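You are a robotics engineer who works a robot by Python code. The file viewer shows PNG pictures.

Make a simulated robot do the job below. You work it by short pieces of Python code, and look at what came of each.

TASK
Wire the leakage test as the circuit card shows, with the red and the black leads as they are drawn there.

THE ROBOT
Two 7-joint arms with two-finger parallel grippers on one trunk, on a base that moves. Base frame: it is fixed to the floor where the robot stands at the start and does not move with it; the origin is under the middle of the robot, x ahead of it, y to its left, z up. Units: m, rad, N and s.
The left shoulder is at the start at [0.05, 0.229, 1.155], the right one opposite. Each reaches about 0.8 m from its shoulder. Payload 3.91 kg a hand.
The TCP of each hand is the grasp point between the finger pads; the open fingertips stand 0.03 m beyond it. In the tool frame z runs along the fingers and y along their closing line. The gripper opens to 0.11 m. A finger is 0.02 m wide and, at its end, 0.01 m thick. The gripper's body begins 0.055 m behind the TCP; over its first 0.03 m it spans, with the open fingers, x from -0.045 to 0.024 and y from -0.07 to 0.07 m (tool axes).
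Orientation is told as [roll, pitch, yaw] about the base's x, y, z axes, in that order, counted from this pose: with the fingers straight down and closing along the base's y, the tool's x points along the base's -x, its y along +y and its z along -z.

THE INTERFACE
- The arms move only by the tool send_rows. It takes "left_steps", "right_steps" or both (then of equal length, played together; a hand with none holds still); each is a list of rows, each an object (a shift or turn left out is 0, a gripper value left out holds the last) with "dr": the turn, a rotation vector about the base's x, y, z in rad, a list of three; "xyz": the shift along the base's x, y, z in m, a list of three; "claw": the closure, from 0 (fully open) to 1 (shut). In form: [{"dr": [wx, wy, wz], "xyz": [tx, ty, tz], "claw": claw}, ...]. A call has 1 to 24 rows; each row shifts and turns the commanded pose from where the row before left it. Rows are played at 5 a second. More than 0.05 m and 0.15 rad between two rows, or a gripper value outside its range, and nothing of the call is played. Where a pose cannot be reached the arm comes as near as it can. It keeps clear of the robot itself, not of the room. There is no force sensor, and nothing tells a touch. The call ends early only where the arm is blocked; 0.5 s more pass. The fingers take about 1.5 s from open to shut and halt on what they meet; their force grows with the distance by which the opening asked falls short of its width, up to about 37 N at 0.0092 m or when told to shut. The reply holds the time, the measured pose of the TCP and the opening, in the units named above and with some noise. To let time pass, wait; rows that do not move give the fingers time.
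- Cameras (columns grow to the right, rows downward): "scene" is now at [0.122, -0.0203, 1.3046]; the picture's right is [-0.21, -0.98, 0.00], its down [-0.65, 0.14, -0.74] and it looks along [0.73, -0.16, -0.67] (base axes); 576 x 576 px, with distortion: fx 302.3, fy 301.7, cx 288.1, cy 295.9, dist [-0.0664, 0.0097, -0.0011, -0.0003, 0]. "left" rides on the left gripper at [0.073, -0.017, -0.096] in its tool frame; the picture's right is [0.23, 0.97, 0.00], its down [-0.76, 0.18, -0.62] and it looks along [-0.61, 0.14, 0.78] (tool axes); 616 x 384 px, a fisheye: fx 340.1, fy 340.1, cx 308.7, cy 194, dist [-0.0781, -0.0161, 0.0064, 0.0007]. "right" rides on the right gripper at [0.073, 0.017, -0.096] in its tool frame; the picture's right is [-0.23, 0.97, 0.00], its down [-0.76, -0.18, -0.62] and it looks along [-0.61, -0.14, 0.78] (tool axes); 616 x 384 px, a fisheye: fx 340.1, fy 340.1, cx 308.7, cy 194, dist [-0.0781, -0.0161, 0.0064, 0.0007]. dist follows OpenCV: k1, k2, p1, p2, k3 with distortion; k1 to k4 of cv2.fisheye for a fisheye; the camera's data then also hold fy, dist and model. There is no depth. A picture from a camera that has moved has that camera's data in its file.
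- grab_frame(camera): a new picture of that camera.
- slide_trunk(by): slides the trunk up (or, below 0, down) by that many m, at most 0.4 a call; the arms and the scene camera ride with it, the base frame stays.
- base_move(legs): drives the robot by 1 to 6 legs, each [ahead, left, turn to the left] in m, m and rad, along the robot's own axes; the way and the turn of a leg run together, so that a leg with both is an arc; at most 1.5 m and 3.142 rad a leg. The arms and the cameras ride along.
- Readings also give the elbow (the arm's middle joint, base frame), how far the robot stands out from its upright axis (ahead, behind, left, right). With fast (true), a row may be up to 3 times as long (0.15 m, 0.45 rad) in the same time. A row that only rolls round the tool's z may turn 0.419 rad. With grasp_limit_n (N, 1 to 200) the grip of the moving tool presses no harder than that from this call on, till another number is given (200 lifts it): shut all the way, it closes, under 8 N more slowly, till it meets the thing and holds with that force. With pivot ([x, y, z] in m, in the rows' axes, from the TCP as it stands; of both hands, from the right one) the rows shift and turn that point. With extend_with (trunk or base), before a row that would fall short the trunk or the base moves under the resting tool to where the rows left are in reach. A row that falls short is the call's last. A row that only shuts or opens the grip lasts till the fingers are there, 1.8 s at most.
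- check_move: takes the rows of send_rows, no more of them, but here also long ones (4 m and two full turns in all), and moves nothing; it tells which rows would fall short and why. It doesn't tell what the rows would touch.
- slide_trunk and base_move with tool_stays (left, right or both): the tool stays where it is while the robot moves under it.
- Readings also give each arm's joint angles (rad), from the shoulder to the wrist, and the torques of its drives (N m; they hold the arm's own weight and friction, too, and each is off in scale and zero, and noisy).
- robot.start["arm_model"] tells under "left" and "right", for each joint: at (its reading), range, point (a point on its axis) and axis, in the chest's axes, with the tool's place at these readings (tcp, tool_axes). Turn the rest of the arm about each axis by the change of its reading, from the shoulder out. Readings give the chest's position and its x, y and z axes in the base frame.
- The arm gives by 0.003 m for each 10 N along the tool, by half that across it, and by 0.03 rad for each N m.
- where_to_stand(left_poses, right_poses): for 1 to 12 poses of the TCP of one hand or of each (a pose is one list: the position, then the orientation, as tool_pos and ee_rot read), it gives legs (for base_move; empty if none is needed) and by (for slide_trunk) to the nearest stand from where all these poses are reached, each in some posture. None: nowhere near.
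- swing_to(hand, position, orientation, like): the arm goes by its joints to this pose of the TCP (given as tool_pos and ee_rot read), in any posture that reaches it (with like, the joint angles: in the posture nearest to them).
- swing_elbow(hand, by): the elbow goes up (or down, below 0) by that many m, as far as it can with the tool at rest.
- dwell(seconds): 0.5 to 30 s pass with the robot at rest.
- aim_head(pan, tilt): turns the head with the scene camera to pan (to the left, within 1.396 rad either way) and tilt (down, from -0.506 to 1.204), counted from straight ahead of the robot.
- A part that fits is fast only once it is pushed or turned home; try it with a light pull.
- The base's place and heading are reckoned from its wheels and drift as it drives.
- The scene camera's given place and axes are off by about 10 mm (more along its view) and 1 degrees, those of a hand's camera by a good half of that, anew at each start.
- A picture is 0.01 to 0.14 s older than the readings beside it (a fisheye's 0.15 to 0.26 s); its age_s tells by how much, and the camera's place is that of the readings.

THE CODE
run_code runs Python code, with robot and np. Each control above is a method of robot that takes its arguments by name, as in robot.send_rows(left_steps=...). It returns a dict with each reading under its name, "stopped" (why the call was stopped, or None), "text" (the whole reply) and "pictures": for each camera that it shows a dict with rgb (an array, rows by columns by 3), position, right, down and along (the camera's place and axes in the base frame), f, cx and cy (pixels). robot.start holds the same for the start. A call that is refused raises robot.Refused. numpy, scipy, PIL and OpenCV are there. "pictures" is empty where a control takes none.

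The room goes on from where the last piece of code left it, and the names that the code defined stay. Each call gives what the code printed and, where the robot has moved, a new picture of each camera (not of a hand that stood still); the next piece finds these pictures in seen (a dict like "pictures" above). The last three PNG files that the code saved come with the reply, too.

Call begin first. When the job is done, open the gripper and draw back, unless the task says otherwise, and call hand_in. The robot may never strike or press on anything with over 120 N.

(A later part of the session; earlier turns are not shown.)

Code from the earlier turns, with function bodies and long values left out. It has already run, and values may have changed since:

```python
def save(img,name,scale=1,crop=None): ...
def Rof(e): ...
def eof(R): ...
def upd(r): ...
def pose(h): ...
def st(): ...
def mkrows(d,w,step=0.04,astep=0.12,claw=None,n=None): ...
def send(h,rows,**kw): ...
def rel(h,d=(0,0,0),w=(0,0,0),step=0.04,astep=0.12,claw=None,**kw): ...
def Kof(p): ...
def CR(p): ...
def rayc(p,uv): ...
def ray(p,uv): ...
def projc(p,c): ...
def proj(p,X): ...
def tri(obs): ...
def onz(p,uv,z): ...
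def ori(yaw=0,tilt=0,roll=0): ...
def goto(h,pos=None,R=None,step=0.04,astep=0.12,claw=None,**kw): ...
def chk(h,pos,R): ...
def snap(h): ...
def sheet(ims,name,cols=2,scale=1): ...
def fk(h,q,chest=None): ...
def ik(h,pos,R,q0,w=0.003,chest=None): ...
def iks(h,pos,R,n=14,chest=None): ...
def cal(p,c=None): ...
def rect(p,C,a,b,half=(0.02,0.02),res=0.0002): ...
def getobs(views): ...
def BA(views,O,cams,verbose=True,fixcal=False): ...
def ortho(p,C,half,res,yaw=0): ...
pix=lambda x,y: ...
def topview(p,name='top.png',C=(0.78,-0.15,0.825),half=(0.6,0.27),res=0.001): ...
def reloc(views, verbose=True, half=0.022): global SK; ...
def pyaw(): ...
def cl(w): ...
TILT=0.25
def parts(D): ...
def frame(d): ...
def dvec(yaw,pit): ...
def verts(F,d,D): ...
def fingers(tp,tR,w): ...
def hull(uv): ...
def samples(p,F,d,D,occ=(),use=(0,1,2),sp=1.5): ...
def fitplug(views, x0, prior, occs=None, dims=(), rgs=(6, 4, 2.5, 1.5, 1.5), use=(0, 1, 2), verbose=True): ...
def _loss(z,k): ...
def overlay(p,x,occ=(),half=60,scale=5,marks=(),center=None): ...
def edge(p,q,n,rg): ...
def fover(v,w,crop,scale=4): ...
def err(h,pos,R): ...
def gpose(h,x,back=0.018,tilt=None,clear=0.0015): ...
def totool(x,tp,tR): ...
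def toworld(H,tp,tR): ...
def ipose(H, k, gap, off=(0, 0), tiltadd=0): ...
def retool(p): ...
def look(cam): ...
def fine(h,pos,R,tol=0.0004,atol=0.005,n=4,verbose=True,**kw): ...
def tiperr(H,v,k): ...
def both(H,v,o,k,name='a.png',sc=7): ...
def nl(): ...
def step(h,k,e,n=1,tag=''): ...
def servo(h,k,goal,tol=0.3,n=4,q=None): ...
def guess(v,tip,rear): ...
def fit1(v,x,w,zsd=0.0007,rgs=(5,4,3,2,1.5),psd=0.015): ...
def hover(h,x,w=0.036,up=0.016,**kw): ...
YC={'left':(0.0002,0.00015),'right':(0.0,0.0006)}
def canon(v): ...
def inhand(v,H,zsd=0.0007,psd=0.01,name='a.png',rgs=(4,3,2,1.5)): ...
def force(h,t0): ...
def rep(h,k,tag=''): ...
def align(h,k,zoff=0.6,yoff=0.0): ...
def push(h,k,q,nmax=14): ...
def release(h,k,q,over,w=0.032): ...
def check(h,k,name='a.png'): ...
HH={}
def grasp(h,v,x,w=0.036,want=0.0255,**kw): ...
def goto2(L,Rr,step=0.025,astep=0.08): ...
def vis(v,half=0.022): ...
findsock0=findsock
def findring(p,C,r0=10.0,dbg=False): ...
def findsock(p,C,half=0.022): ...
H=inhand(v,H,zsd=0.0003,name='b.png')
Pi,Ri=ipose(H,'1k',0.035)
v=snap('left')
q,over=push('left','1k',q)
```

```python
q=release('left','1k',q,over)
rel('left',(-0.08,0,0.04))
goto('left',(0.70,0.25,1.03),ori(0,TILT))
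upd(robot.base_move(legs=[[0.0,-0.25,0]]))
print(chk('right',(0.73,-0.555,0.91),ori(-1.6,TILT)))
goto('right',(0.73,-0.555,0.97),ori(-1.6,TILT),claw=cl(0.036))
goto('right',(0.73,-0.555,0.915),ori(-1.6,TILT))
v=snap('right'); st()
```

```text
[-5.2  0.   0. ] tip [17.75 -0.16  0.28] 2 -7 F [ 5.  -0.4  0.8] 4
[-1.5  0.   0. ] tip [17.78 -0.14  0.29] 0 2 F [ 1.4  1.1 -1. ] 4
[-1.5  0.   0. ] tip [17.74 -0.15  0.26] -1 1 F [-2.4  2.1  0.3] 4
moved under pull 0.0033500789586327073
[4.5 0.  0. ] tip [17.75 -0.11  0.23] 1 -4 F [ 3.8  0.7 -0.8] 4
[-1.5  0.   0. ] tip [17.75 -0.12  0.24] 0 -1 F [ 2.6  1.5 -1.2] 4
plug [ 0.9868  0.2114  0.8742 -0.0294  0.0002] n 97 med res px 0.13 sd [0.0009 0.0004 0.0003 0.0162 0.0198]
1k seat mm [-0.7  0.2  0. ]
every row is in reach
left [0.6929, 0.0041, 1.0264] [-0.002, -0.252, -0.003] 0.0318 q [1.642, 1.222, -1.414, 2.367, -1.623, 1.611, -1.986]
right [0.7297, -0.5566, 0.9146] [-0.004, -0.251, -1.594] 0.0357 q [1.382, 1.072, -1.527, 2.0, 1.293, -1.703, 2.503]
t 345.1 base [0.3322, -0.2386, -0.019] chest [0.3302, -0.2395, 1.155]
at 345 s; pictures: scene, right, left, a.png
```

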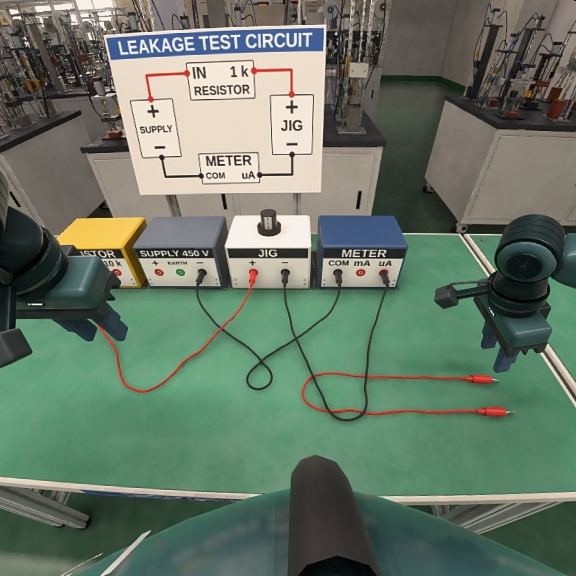

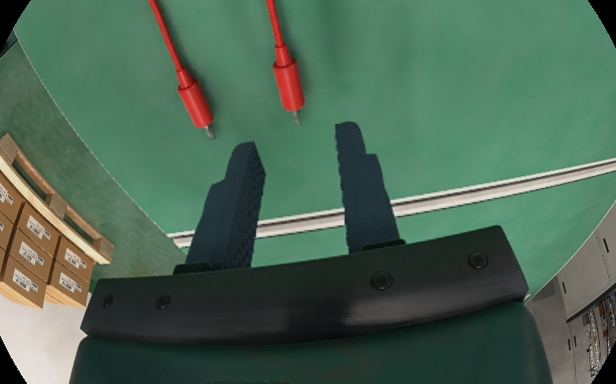

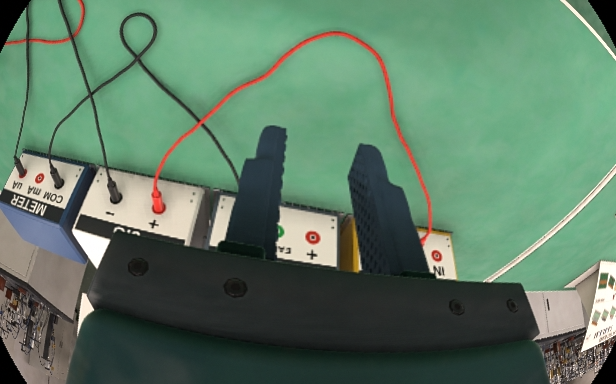

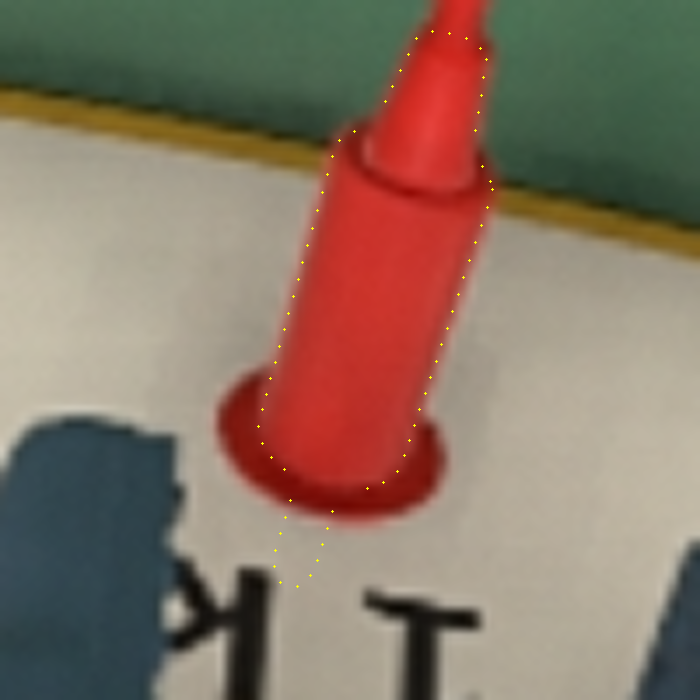

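```python
xd2=fit1(v,guess(v,(212,139),(182,70)),0.036)
x=fit1(v,guess(v,(298,125),(280,48)),0.036)
v,x=hover('right',x)
H=grasp('right',v,x,clear=0.0005); zg=(pose('right')[0][2]+look('right')['tp'][2])/2; print(H,zg)
rel('right',(0,0,0.02),step=0.01)
goto('right',(0.78,-0.62,0.875),ori(-0.8,TILT),step=0.015,astep=0.08)
goto('right',(0.84,-0.61,0.875),ori(-0.25,TILT),step=0.015,astep=0.08)
goto('right',(0.84,-0.61,zg+0.001),ori(-0.25,TILT),step=0.007); send('right',[{}]); print(pose('right')[0])
v=look('right'); xd1=toworld(H,v['tp'],v['tR']); print(xd1)
```

```text
len 0.05889532108302554
plug [ 0.6655 -0.5765  0.8278 -1.6464 -0.0006] n 93 med res px 0.21 sd [0.0005 0.0007 0.0007 0.0178 0.0148]
len 0.05890441619351732
plug [ 0.7248 -0.5817  0.8278 -1.6621 -0.0011] n 100 med res px 0.19 sd [0.0003 0.0007 0.0007 0.0128 0.0148]
plug [ 0.725  -0.5832  0.8277 -1.6575 -0.0002] n 115 med res px 0.32 sd [0.0004 0.0007 0.0007 0.0144 0.0144]
plug [ 0.7238 -0.5813  0.8275 -1.6655 -0.0011] n 122 med res px 0.27 sd [0.0004 0.0009 0.0006 0.0129 0.0142]
z 0.852 0.8535 above axis 0.0247 F [ 0.3 -0.1 -0.4]
before (array([-0.0179, -0.0006,  0.0298]), array([-0.969 , -0.0024,  0.2469]))
width 0.0123
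plug [ 0.0254  0.0004 -0.0247 -0.0008  0.0012] n 43 med res px 0.20 sd [0.0011 0.0002 0.0006 0.0048 0.0099]
(array([-0.0185,  0.0004,  0.0302]), array([-0.9692, -0.0008,  0.2463])) 0.852619998696354
[ 0.8385 -0.6081  0.8533]
[ 0.8635 -0.6155  0.8294 -0.2497 -0.0022]
at 357 s; pictures: scene, right, a.png
```

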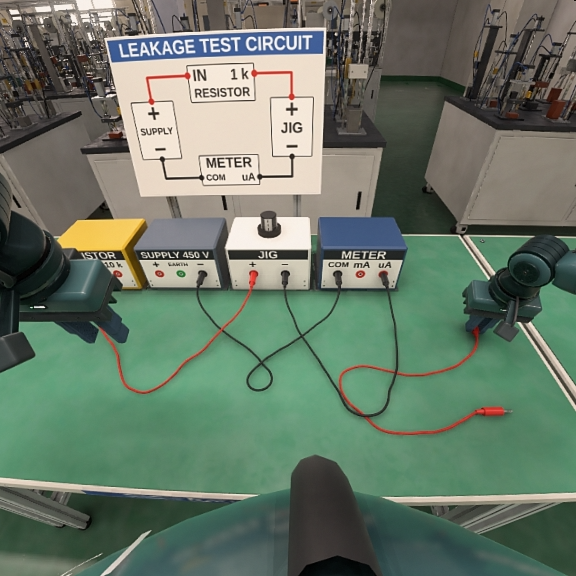

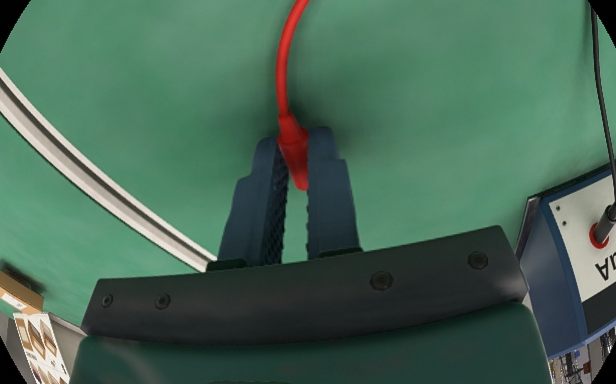

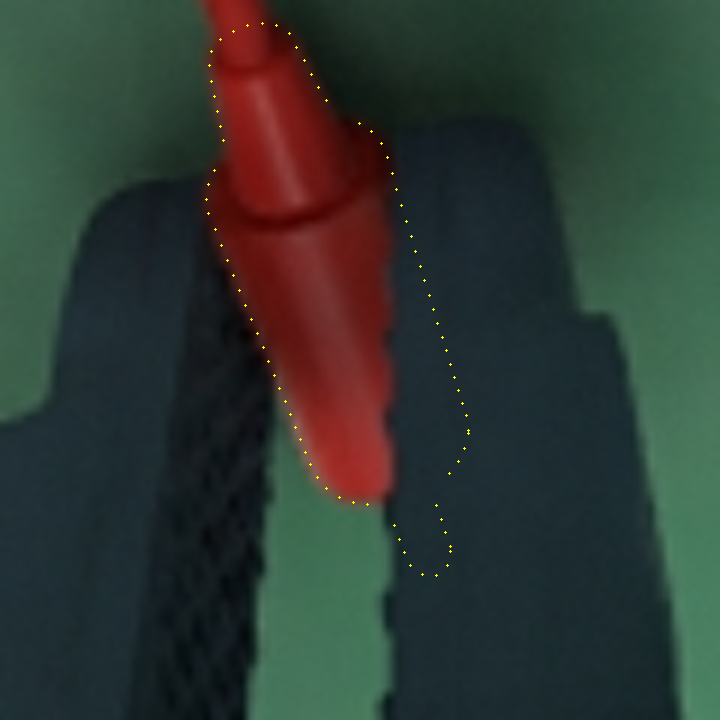

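```python
send('right',[{'xyz':[0,0,-0.002]},{},{}])
send('right',[{'claw':cl(0.016)},{},{},{'claw':cl(0.024)},{},{'claw':cl(0.036)},{}])
rel('right',(0,0,0.06),step=0.015); vv=snap('right'); save(vv,'b.png')
Pg,Rg=gpose('right',xd2)
goto('right',Pg+[0,0,0.06],Rg)
v=snap('right'); st()
```

```text
left [0.693, 0.004, 1.0265] [-0.002, -0.252, -0.003] 0.0318 q [1.635, 1.223, -1.419, 2.37, -1.634, 1.602, -1.986]
right [0.665, -0.5521, 0.9135] [-0.004, -0.256, -1.645] 0.0355 q [1.333, 1.189, -1.527, 2.239, 1.283, -1.717, 2.679]
t 364.7 base [0.3322, -0.2386, -0.019] chest [0.3296, -0.2402, 1.1567]
at 365 s; pictures: scene, right, b.png
```

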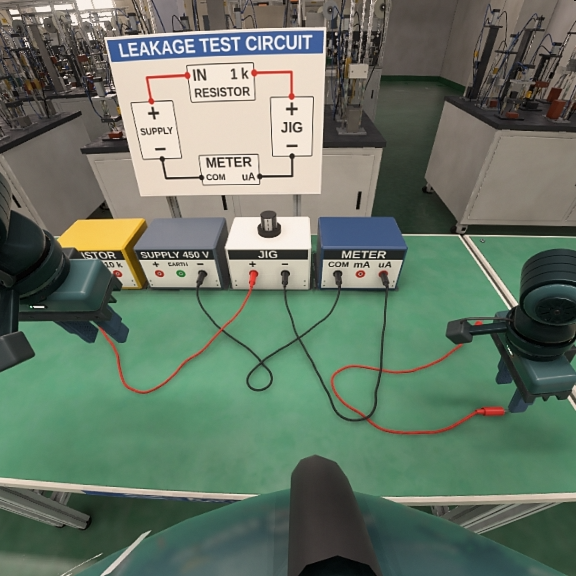

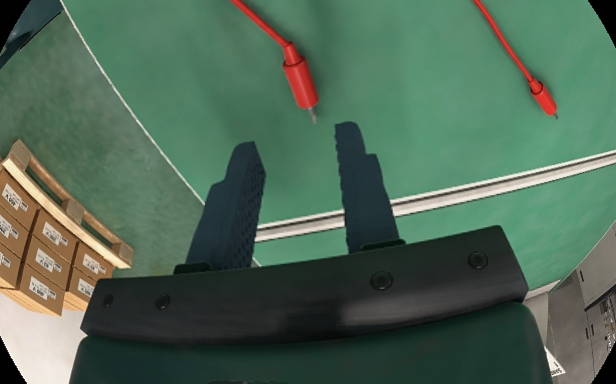

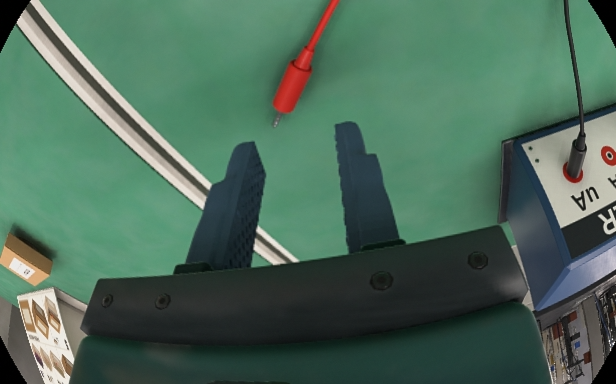

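```python
xd1=fit1(vv,guess(vv,(274,127),(308,50)),0.036)
x=fit1(v,guess(v,(315,124),(288,44)),0.036)
v,x=hover('right',x)
H=grasp('right',v,x,clear=0.0005); print(H)
rel('right',(0,-0.02,0.05),step=0.015); v=snap('right'); H=inhand(v,H,zsd=0.0003); print(H); HH['right']=H
goto('right',(0.68,-0.66,0.93),ori(-1.1,TILT),step=0.02)
upd(robot.base_move(legs=[[0.0,-0.22,0]]))
st()
```

```text
len 0.05998165241646195
plug [ 0.8556 -0.6266  0.8278 -0.8542 -0.0006] n 103 med res px 0.15 sd [0.0006 0.0005 0.0007 0.0127 0.0148]
len 0.06233223137223765
plug [ 0.6669 -0.5773  0.8278 -1.5976 -0.0005] n 101 med res px 0.26 sd [0.0004 0.0006 0.0007 0.015  0.0148]
plug [ 0.6675 -0.5779  0.8277 -1.5964 -0.0012] n 116 med res px 0.29 sd [0.0004 0.0008 0.0007 0.0151 0.0145]
plug [ 0.6681 -0.5769  0.8275 -1.5951 -0.0017] n 122 med res px 0.38 sd [0.0004 0.0009 0.0007 0.0136 0.0144]
z 0.8523 0.853 above axis 0.0246 F [-0.2  0.1  1.2]
before (array([-0.0174, -0.0002,  0.03  ]), array([-0.9693,  0.0033,  0.2459]))
width 0.0116
plug [ 0.024   0.0004 -0.025  -0.0003  0.0013] n 45 med res px 0.15 sd [0.0011 0.0002 0.0007 0.0049 0.0098]
(array([-0.0171,  0.0004,  0.0302]), array([-0.9692, -0.0003,  0.2461]))
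plug [ 0.0244  0.0004 -0.0251 -0.0011  0.0017] n 45 med res px 0.18 sd [0.0007 0.0002 0.0003 0.0045 0.0097]
(array([-0.0174,  0.0004,  0.0304]), array([-0.9693, -0.0011,  0.2458]))
left [0.6893, -0.2098, 1.0264] [0.0, -0.252, -0.003] 0.0318 q [1.635, 1.223, -1.419, 2.37, -1.634, 1.604, -1.984]
right [0.6757, -0.877, 0.9321] [0.001, -0.248, -1.099] 0.0116 q [1.316, 1.524, -1.454, 2.168, 1.236, -1.506, 1.751]
t 375.5 base [0.3299, -0.4542, -0.018] chest [0.3266, -0.4547, 1.1572]
at 375 s; pictures: scene, right, left, a.png
```

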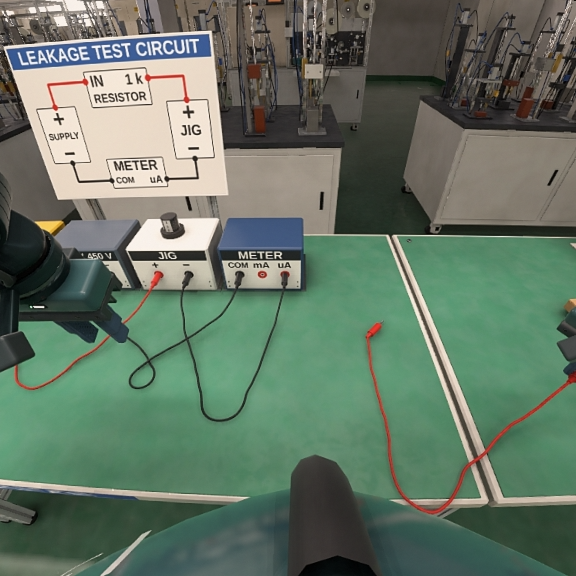

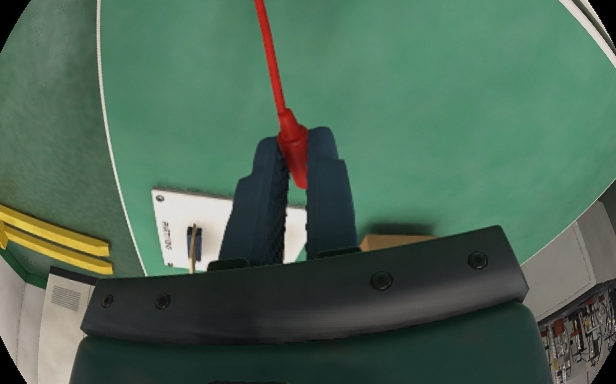

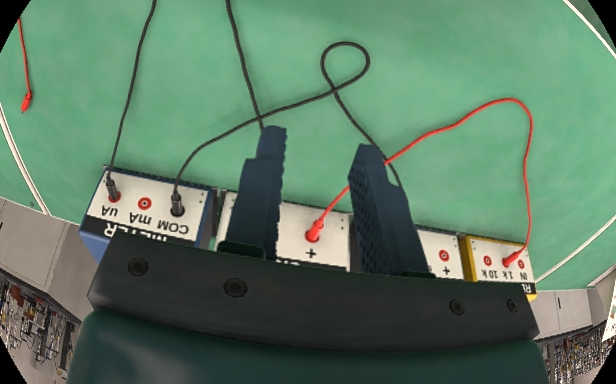

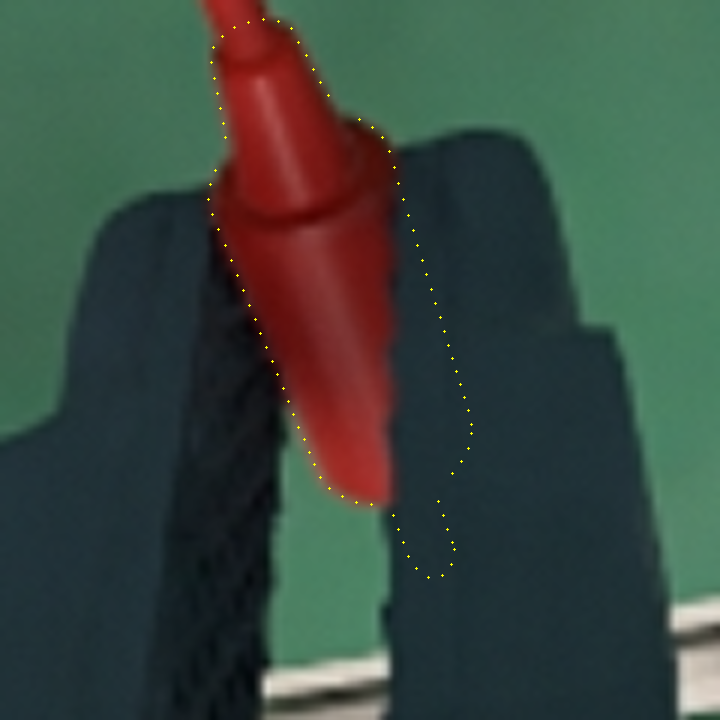

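```python
goto('right',(0.72,-0.87,1.02),ori(-0.5,TILT),step=0.02)
Pg,Rg=gpose('left',xd1); print(chk('left',Pg,Rg))
goto('left',Pg+[-0.02,0.03,0.14],Rg,claw=cl(0.036))
goto('left',Pg+[0,0,0.06],Rg)
v=snap('left'); st()
```

```text
every row is in reach
left [0.8416, -0.609, 0.9123] [-0.001, -0.25, -0.855] 0.0355 q [1.438, -0.171, -1.576, 0.99, -1.775, 1.278, -2.8]
right [0.7179, -0.8701, 1.0205] [-0.002, -0.247, -0.503] 0.0116 q [1.478, 1.466, -1.307, 2.058, 1.424, -1.606, 1.059]
t 380.9 base [0.3299, -0.4537, -0.018] chest [0.3265, -0.4534, 1.1562]
at 381 s; pictures: scene, right, left
```

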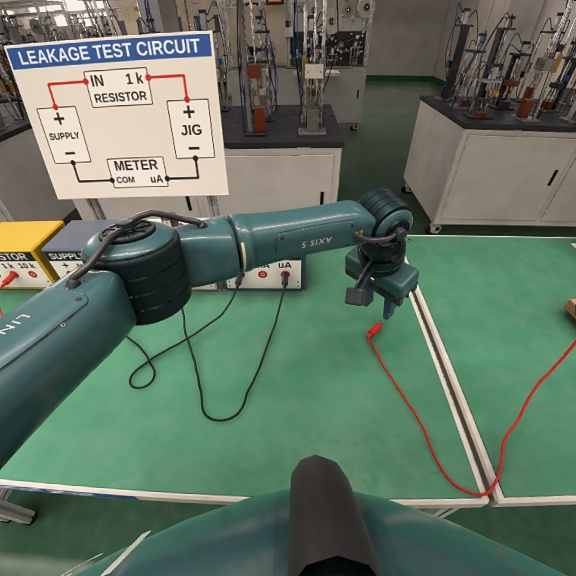

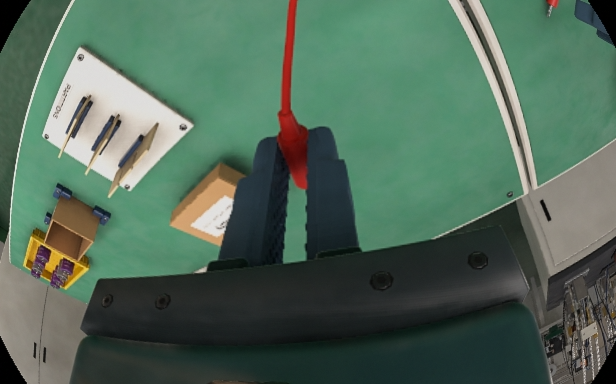

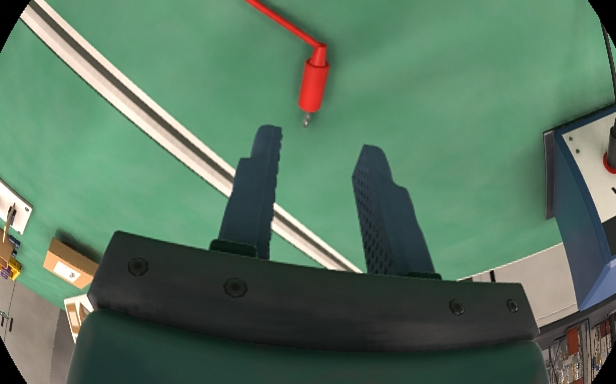

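```python
x=fit1(v,guess(v,(306,127),(321,48)),0.036)
v,x=hover('left',x)
H=grasp('left',v,x,clear=0.0005); print(H)
rel('left',(0,0,0.06),step=0.015); v=snap('left'); H=inhand(v,H,zsd=0.0003); print(H); HH['left']=H
goto2(((0.80,-0.42,1.17),ori(-0.1,TILT)),((0.78,-0.72,1.17),ori(-0.1,TILT)))
st()
```

```text
len 0.059279541896628075
plug [ 0.8541 -0.6292  0.8279 -0.7871 -0.0013] n 101 med res px 0.15 sd [0.0005 0.0005 0.0007 0.0121 0.0147]
plug [ 0.8549 -0.6289  0.8277 -0.7781  0.001 ] n 117 med res px 0.28 sd [0.0006 0.0005 0.0006 0.0118 0.0141]
plug [ 0.8537 -0.6286  0.8276 -0.7767  0.0009] n 122 med res px 0.33 sd [0.0007 0.0005 0.0006 0.0124 0.0136]
z 0.8517 0.85 above axis 0.0229 F [-0.2  0.3  0.1]
before (array([-0.0179, -0.0012,  0.0296]), array([-0.9682, -0.0003,  0.2501]))
width 0.0116
plug [ 0.0243  0.0002 -0.0244 -0.0001 -0.0027] n 45 med res px 0.12 sd [0.0007 0.0001 0.0006 0.0047 0.0096]
(array([-0.0175,  0.0002,  0.0296]), array([-0.9682, -0.0001,  0.25  ]))
plug [ 0.0243  0.0002 -0.0244 -0.0004 -0.0029] n 45 med res px 0.12 sd [0.0005 0.0001 0.0003 0.0044 0.0095]
(array([-0.0176,  0.0002,  0.0296]), array([-0.9682, -0.0004,  0.2503]))
left [0.7983, -0.4192, 1.1709] [0.003, -0.251, -0.101] 0.0116 q [1.918, 0.344, -1.388, 1.562, -1.473, 1.772, -1.984]
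right [0.7798, -0.7195, 1.1708] [-0.001, -0.257, -0.103] 0.0116 q [1.902, 0.923, -1.351, 1.794, 1.667, -1.85, 0.969]
t 391.2 base [0.3299, -0.4537, -0.018] chest [0.3263, -0.4536, 1.1562]
at 391 s; pictures: scene, right, left, a.png
```

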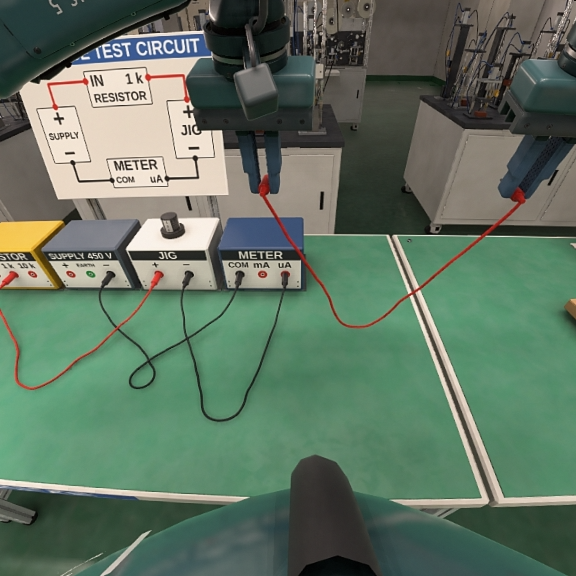

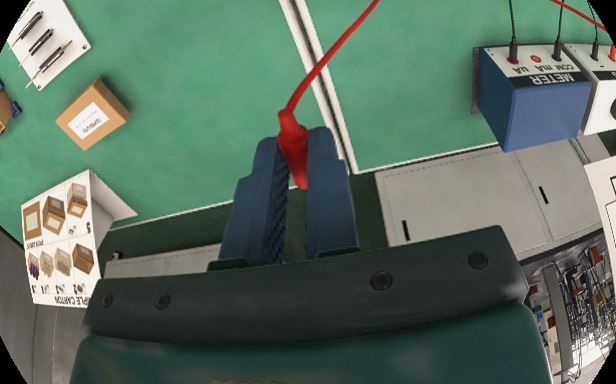

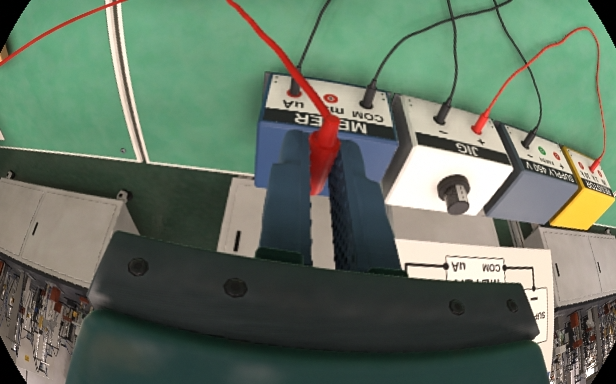

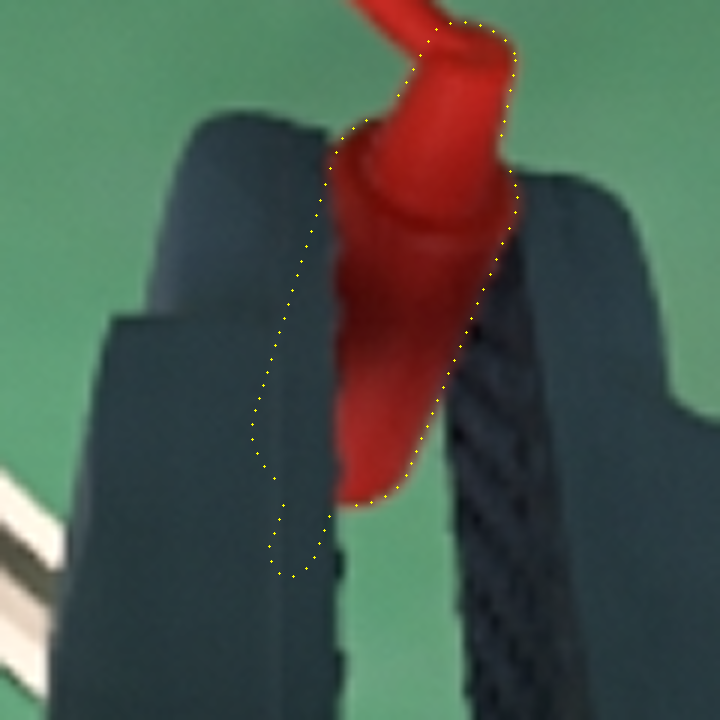

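```python
upd(robot.base_move(legs=[[0.0,0.60,0]]))
H=HH['left']; PL,RL=ipose(H,'IN',0.045); PR,RR=ipose(HH['right'],'S+',0.06)
goto2((PL+[-0.02,0,0.22],RL),((0.85,-0.03,1.15),RR))
goto2((PL+[0,0,0.006],RL),((0.86,-0.02,0.98),RR),step=0.02)
vl=snap('left'); reloc([vl]); st(); print(pyaw())
```

```text
reloc [(0, '10k')] [-0.0003 -0.0091  0.0002  0.    ] rms px 0.01
reloc [(0, 'S+'), (0, '10k'), (0, '1k')] [-0.0019  0.0009  0.0011 -0.0046] rms px 0.04
left [0.902, 0.2619, 0.9071] [0.004, -0.254, -0.03] 0.0116 q [1.449, 0.571, -1.613, 1.518, -1.885, 1.318, -2.136]
right [0.8604, -0.0184, 0.9771] [-0.002, -0.253, -0.027] 0.0116 q [1.55, 0.6, -1.536, 1.674, 1.332, -1.475, 1.066]
t 404.8 base [0.3403, 0.136, -0.043] chest [0.3393, 0.1357, 1.1595]
-0.03753648456816084
at 405 s; pictures: scene, right, left
```

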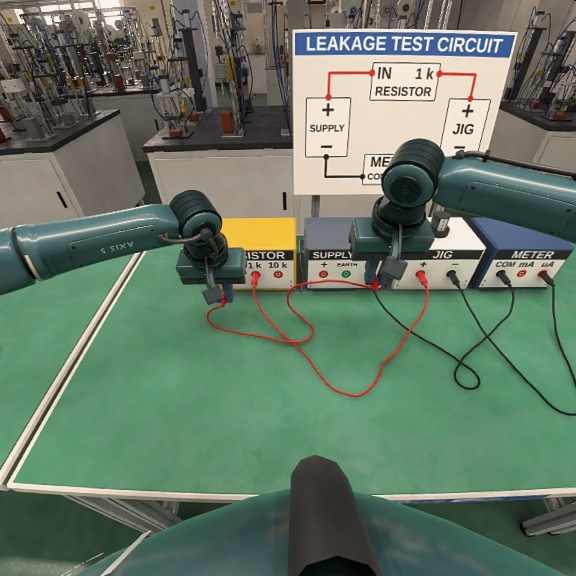

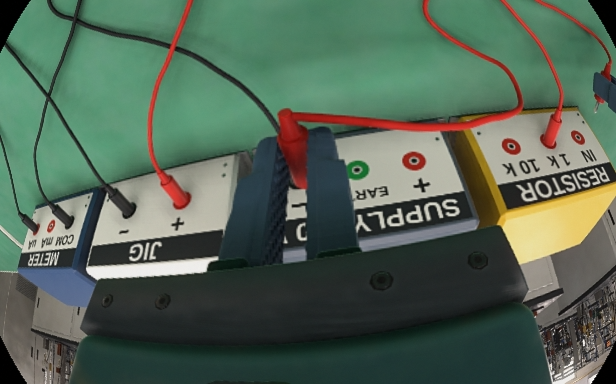

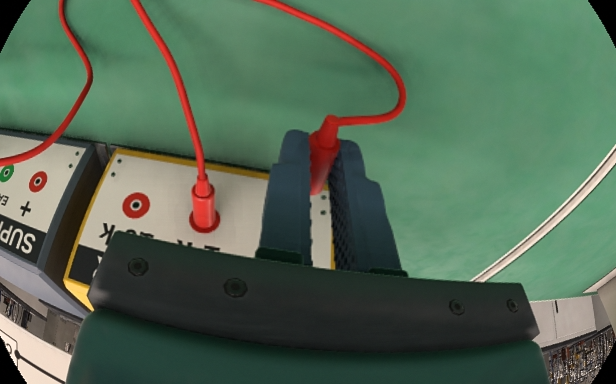

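```python
vr=look('right'); reloc([vl,vr]); reloc([vl])
ims=[]
for h,v_ in (('left',vl),('right',vr)):
    q=canon(v_); x0=toworld(HH[h],q['tp'],q['tR']); print(h,x0)
    m=x0.copy(); m[1]=YC[h][0]; m[3]=0
    x=fitplug([cal(q)],m,(m,np.array([.01,.001,.002,.05,.2])),occs=[fingers(q['tp'],q['tR'],0.0130)],use=(0,2),rgs=(6,5,4,3,2,1.5))
    ims.append(np.vstack([overlay(cal(q),x0,half=55,scale=6),overlay(cal(q),x,half=55,scale=6,center=x0[:3]-[0.01,0,0])]))
save(np.hstack(ims),'a.png')
```

```text
reloc [(0, 'S+'), (0, '10k'), (0, '1k'), (1, 'uA'), (1, 'mA'), (1, 'COM'), (1, 'J-'), (1, 'J+'), (1, 'E'), (1, 'S+'), (1, '10k'), (1, '1k'), (1, 'IN')] [-0.0003 -0.     -0.     -0.0008] rms px 0.10
reloc [(0, 'S+'), (0, '10k'), (0, '1k'), (1, 'uA'), (1, 'mA'), (1, 'COM'), (1, 'J-'), (1, 'J+'), (1, 'E'), (1, 'S+'), (1, '10k'), (1, '1k'), (1, 'IN')] [ 0. -0.  0.  0.] rms px 0.11
reloc [(0, 'S+'), (0, '10k'), (0, '1k')] [0.0001 0.0001 0.     0.0001] rms px 0.02
reloc [(0, 'S+'), (0, '10k'), (0, '1k')] [-0.      0.      0.      0.0001] rms px 0.02
left [ 0.0243  0.0002 -0.0244 -0.0004 -0.0029]
plug [ 0.0242  0.0004 -0.0244  0.0052 -0.011 ] n 45 med res px 0.12 sd [0.0024 0.0006 0.0016 0.019  0.0488]
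right [ 0.0244  0.0004 -0.0251 -0.0011  0.0017]
plug [ 0.0263  0.001  -0.0258  0.0202  0.0477] n 47 med res px 0.17 sd [0.0025 0.0006 0.0017 0.0204 0.0704]
at 405 s; pictures: a.png
```

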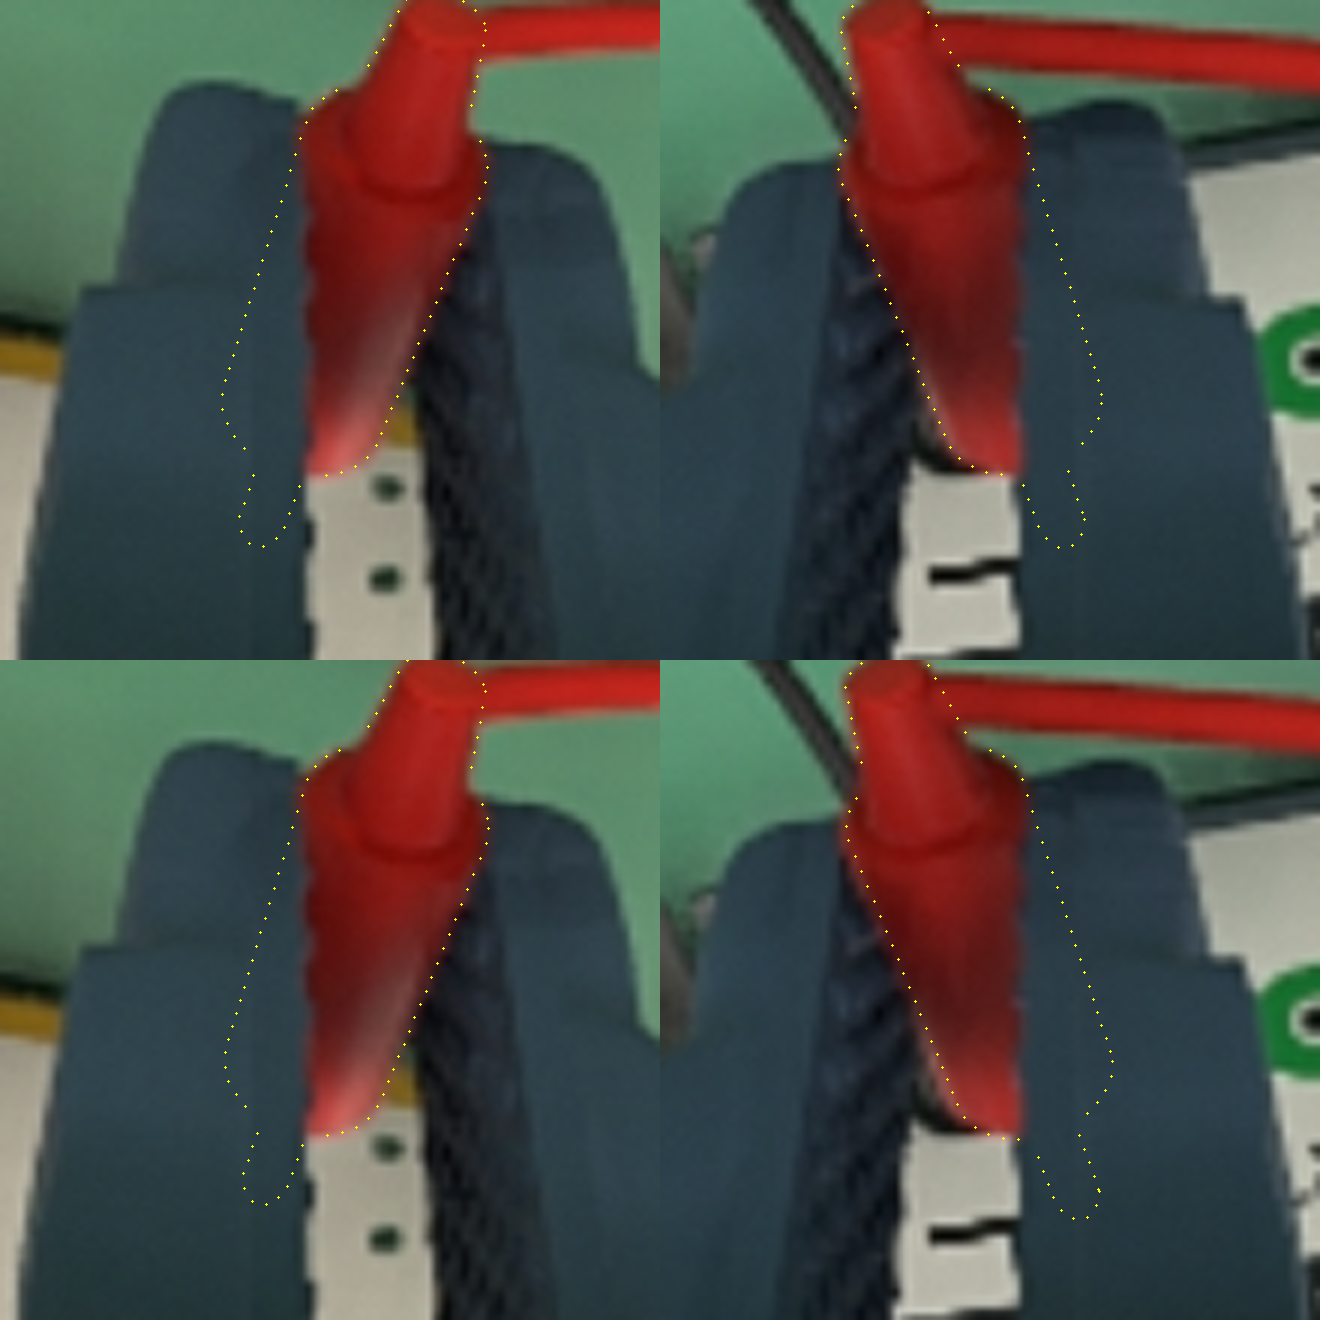

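```python
H=HH['left']; PL,RL=ipose(H,'IN',0.04); PR,RR=ipose(HH['right'],'S+',0.06)
goto2(((0.84,0.28,1.15),RL),((0.84,-0.04,1.15),RR))
goto2(((0.72,0.28,1.13),RL),((0.72,-0.04,1.13),RR))
goto2(((0.74,0.28,0.97),RL),((0.74,-0.04,0.97),RR),step=0.02)
goto2((PL+[0,0,0.006],RL),((0.88,-0.03,0.97),RR),step=0.015)
vl=snap('left'); reloc([vl]); st()
```

```text
reloc [(0, 'S+'), (0, '10k'), (0, '1k')] [ 0.0003  0.0007 -0.0003  0.0007] rms px 0.02
reloc [(0, 'S+'), (0, '10k'), (0, '1k')] [ 0. -0. -0.  0.] rms px 0.01
left [0.9023, 0.2552, 0.9042] [0.004, -0.256, -0.032] 0.0116 q [1.457, 0.555, -1.613, 1.513, -1.881, 1.326, -2.131]
right [0.8802, -0.0301, 0.9707] [0.005, -0.251, -0.038] 0.0116 q [1.548, 0.588, -1.534, 1.583, 1.344, -1.454, 0.998]
t 414.9 base [0.3403, 0.136, -0.043] chest [0.3397, 0.1359, 1.1521]
at 415 s; pictures: scene, right, left
```

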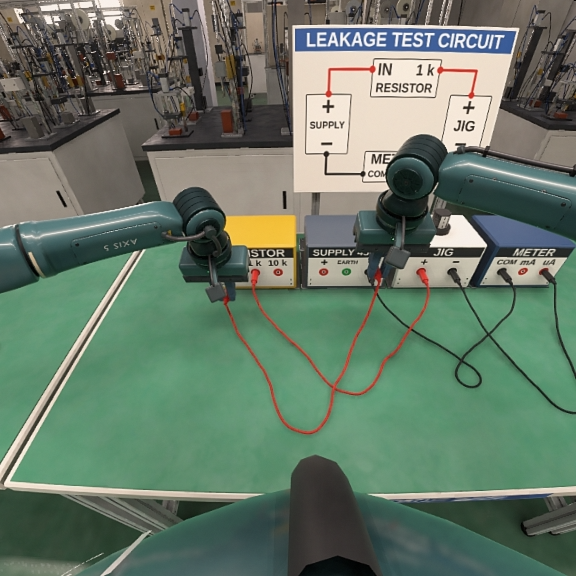

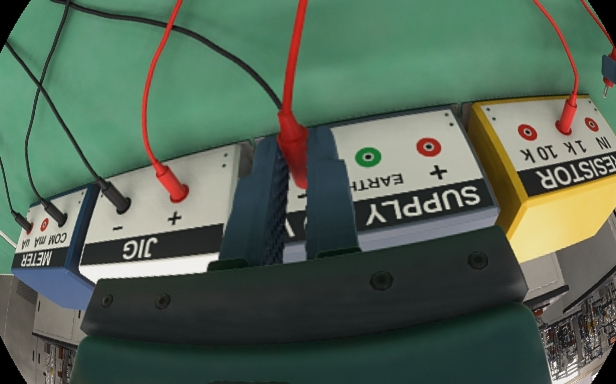

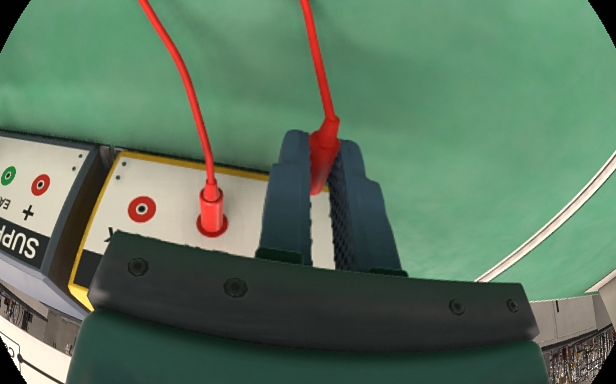

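```python
H=inhand(vl,HH['left'],zsd=0.0003,name=None); print(H)
q=align('left','IN',zoff=0.6,yoff=-0.2); both(H,q,None,'IN','b.png')
q,over=push('left','IN',q); print(over); both(H,q,None,'IN')
```

```text
plug [ 0.0244  0.0002 -0.0243 -0.0002 -0.0027] n 45 med res px 0.12 sd [0.0006 0.0001 0.0003 0.0044 0.0096]
(array([-0.0176,  0.0002,  0.0296]), array([-0.9683, -0.0002,  0.25  ]))
near tip [-10.38  -0.26   1.43] -3 2 F  3
[ 6.4  0.1 -0.7] tip [-4.17 -0.68 -0.95] -3 0 F  3
[1.7 0.4 1.3] tip [-2.94  0.04  0.69] -3 1 F  3
[3 0 0] tip [ 0.69 -0.28  1.66] -3 -0 F [ 0.4 -0.  -0.1] 3
[3 0 0] tip [ 3.03 -0.06  0.89] -3 -1 F [0.6 0.2 1. ] 3
[3 0 0] tip [ 4.99 -0.09  0.73] -3 -2 F [ 3.1 -0.1  0.4] 3
[3 0 0] tip [ 7.8  -0.2   0.65] -1 -6 F [ 3.  -1.1  1.4] 3
[3 0 0] tip [11.32 -0.17  0.69] -2 -4 F [ 4.5 -0.9  0.4] 3
[3 0 0] tip [12.09 -0.19  0.58] -4 -6 F [ 7.  -0.8 -0.8] 3
[3 0 0] tip [13.18 -0.08  0.87] -2 -12 F [11.  -0.6 -0.7] 3
[3 0 0] tip [17.4  -0.21  0.5 ] -1 -10 F [ 8.9 -1.8 -0.5] 2
[3 0 0] tip [17.23 -0.16  0.66] 0 -17 F [16.4 -2.5 -1.9] 3
home
6.833675366025901
at 426 s; pictures: scene, left, b.png, a.png
```

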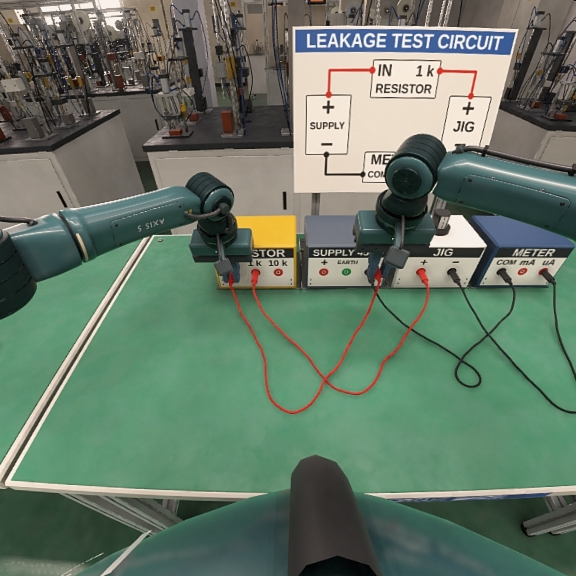

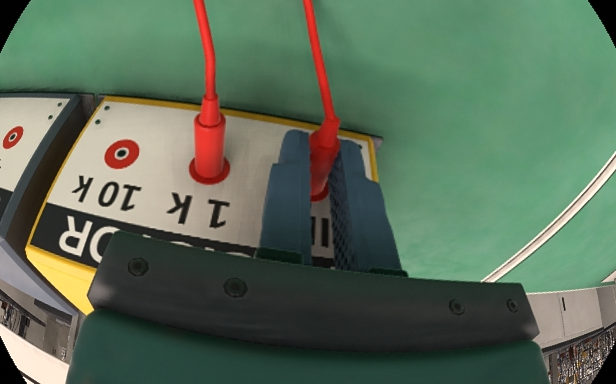

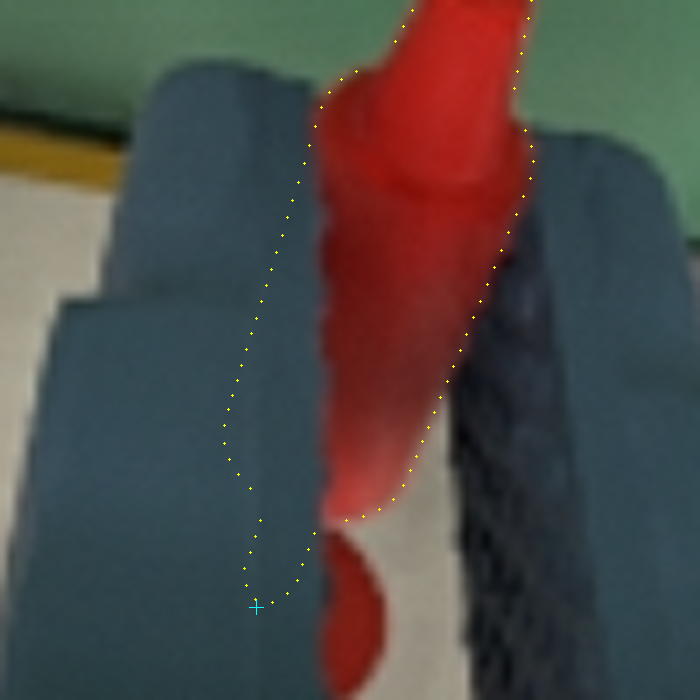

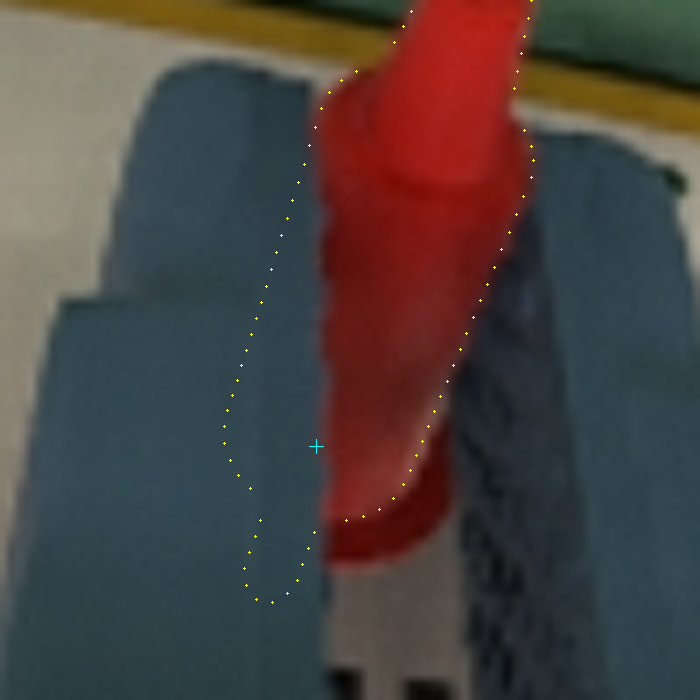

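```python
q=release('left','IN',q,over,w=0.028)
rel('left',(-0.08,0,0.04))
goto('left',(0.72,0.42,1.03),ori(0,TILT))
H=HH['right']; Pi,Ri=ipose(H,'S+',0.035)
goto('right',Pi+[-0.01,0,0.06],Ri,step=0.02)
goto('right',Pi+[0,0,0.004],Ri,step=0.02)
v=snap('right'); reloc([v]); H=inhand(v,H,zsd=0.0003,name='b.png'); print(H); st()
```

```text
[-5.3  0.   0. ] tip [17.42 -0.21  0.59] -2 -10 F [ 7.3 -0.7  1.1] 3
[-1.5  0.   0. ] tip [17.32 -0.2   0.69] -2 -4 F [3.4 0.1 1.3] 3
[-1.5  0.   0. ] tip [17.34 -0.19  0.66] -2 -0 F [ 0.7 -0.   0.6] 3
[-1.5  0.   0. ] tip [17.33 -0.18  0.66] -3 4 F [-4.3  0.3  2.5] 3
moved under pull 0.09967375676659529
[4.5 0.  0. ] tip [17.22 -0.15  0.76] -2 -5 F [2.3 0.2 1.9] 3
[-1.5  0.   0. ] tip [17.43 -0.21  0.58] -3 -1 F [0.6 0.  1.1] 3
plug [ 0.9875  0.2538  0.8753 -0.0351 -0.0009] n 97 med res px 0.19 sd [0.0011 0.0004 0.0003 0.0182 0.0198]
IN seat mm [-0.2  0.2  0. ]
reloc [(0, 'COM'), (0, 'J-'), (0, 'J+'), (0, 'S-'), (0, '10k'), (0, '1k'), (0, 'IN')] [-0.0002 -0.001  -0.002  -0.0024] rms px 0.10
reloc [(0, 'COM'), (0, 'J-'), (0, 'J+'), (0, 'S-'), (0, '10k'), (0, '1k'), (0, 'IN')] [ 0.      0.     -0.     -0.0003] rms px 0.09
plug [ 0.0244  0.0004 -0.0252 -0.0012  0.0027] n 45 med res px 0.20 sd [0.0007 0.0002 0.0003 0.0045 0.0096]
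(array([-0.0174,  0.0004,  0.0304]), array([-0.9696, -0.0012,  0.2448]))
left [0.7215, 0.4219, 1.0323] [-0.011, -0.249, 0.002] 0.0277 q [1.705, 1.365, -1.48, 2.29, -1.602, 1.571, -2.173]
right [0.9014, 0.0564, 0.9052] [0.0, -0.248, -0.035] 0.0116 q [1.438, 0.307, -1.585, 1.335, 1.243, -1.363, 1.061]
t 439.1 base [0.3403, 0.136, -0.043] chest [0.3387, 0.1351, 1.1573]
at 439 s; pictures: scene, right, left, a.png, b.png
```

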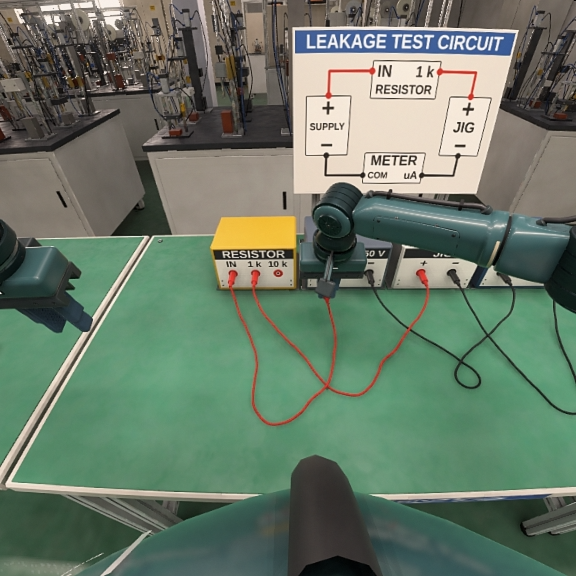

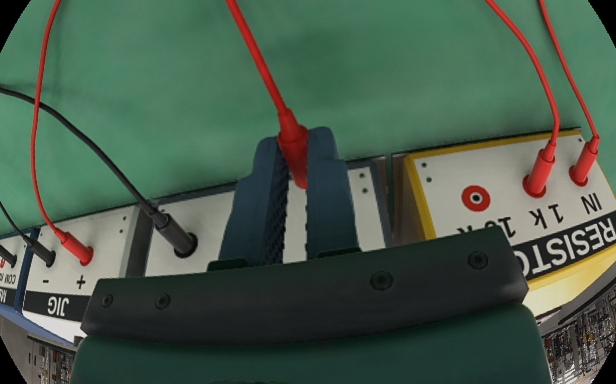

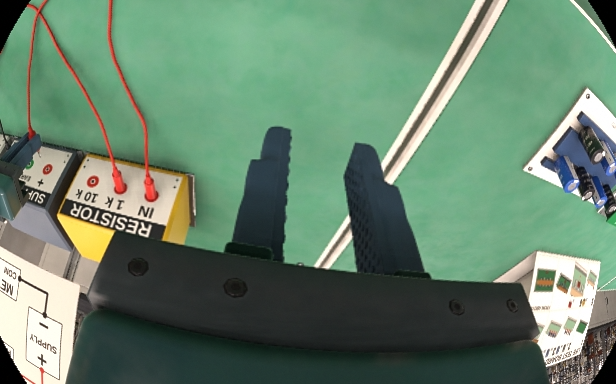

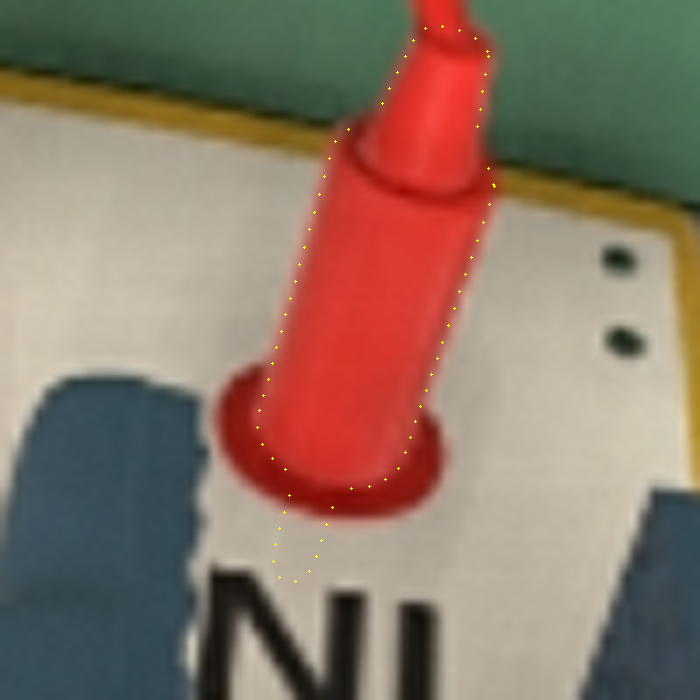

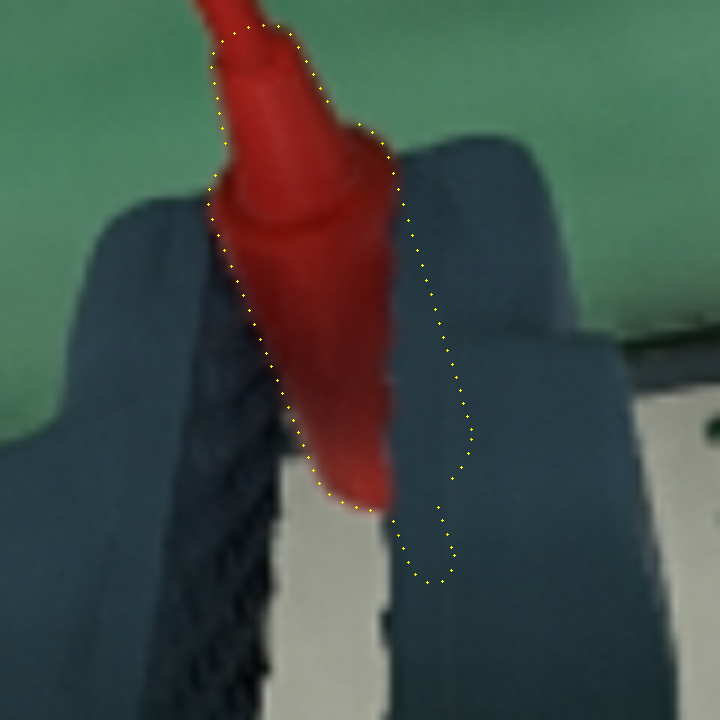

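```python
q=align('right','S+',zoff=0.6,yoff=0.1); both(H,q,None,'S+','b.png')
q,over=push('right','S+',q); print(over); both(H,q,None,'S+')
```

```text
near tip [-11.39   0.06   0.91] 1 2 F  6
[ 7.4  0.  -0.3] tip [-4.34  0.69  0.77] 1 1 F  6
[ 1.8 -0.5 -0.1] tip [-2.12 -0.83  0.74] 1 1 F  6
[-0.4  0.8 -0.1] tip [-3.44 -0.16  0.8 ] 1 -1 F  6
[3 0 0] tip [-0.97  0.69 -0.01] -1 3 F [ 0.5  0.6 -0.6] 7
[3 0 0] tip [1.05 0.24 1.1 ] 0 1 F [ 1.6  1.  -1.9] 7
[3 0 0] tip [4.29 0.18 1.34] -1 1 F [ 3.1  0.6 -2.2] 7
[3 0 0] tip [8.14 0.16 1.34] -3 4 F [ 2.4  2.1 -3.6] 7
[3 0 0] tip [9.77 0.14 1.42] -3 2 F [ 4.1  2.8 -3.9] 7
[3 0 0] tip [11.27  0.13  1.35] -4 -6 F [ 7.7  2.1 -4.6] 7
[3 0 0] tip [14.1   0.11  1.4 ] -6 -7 F [ 8.3  2.1 -4.1] 7
[3 0 0] tip [16.22  0.1   1.35] -6 -13 F [10.3  2.6 -2.6] 7
[3 0 0] tip [16.29  0.13  1.28] -6 -16 F [18.9  4.  -5.9] 7
home
7.265796784276503
at 450 s; pictures: scene, right, b.png, a.png
```

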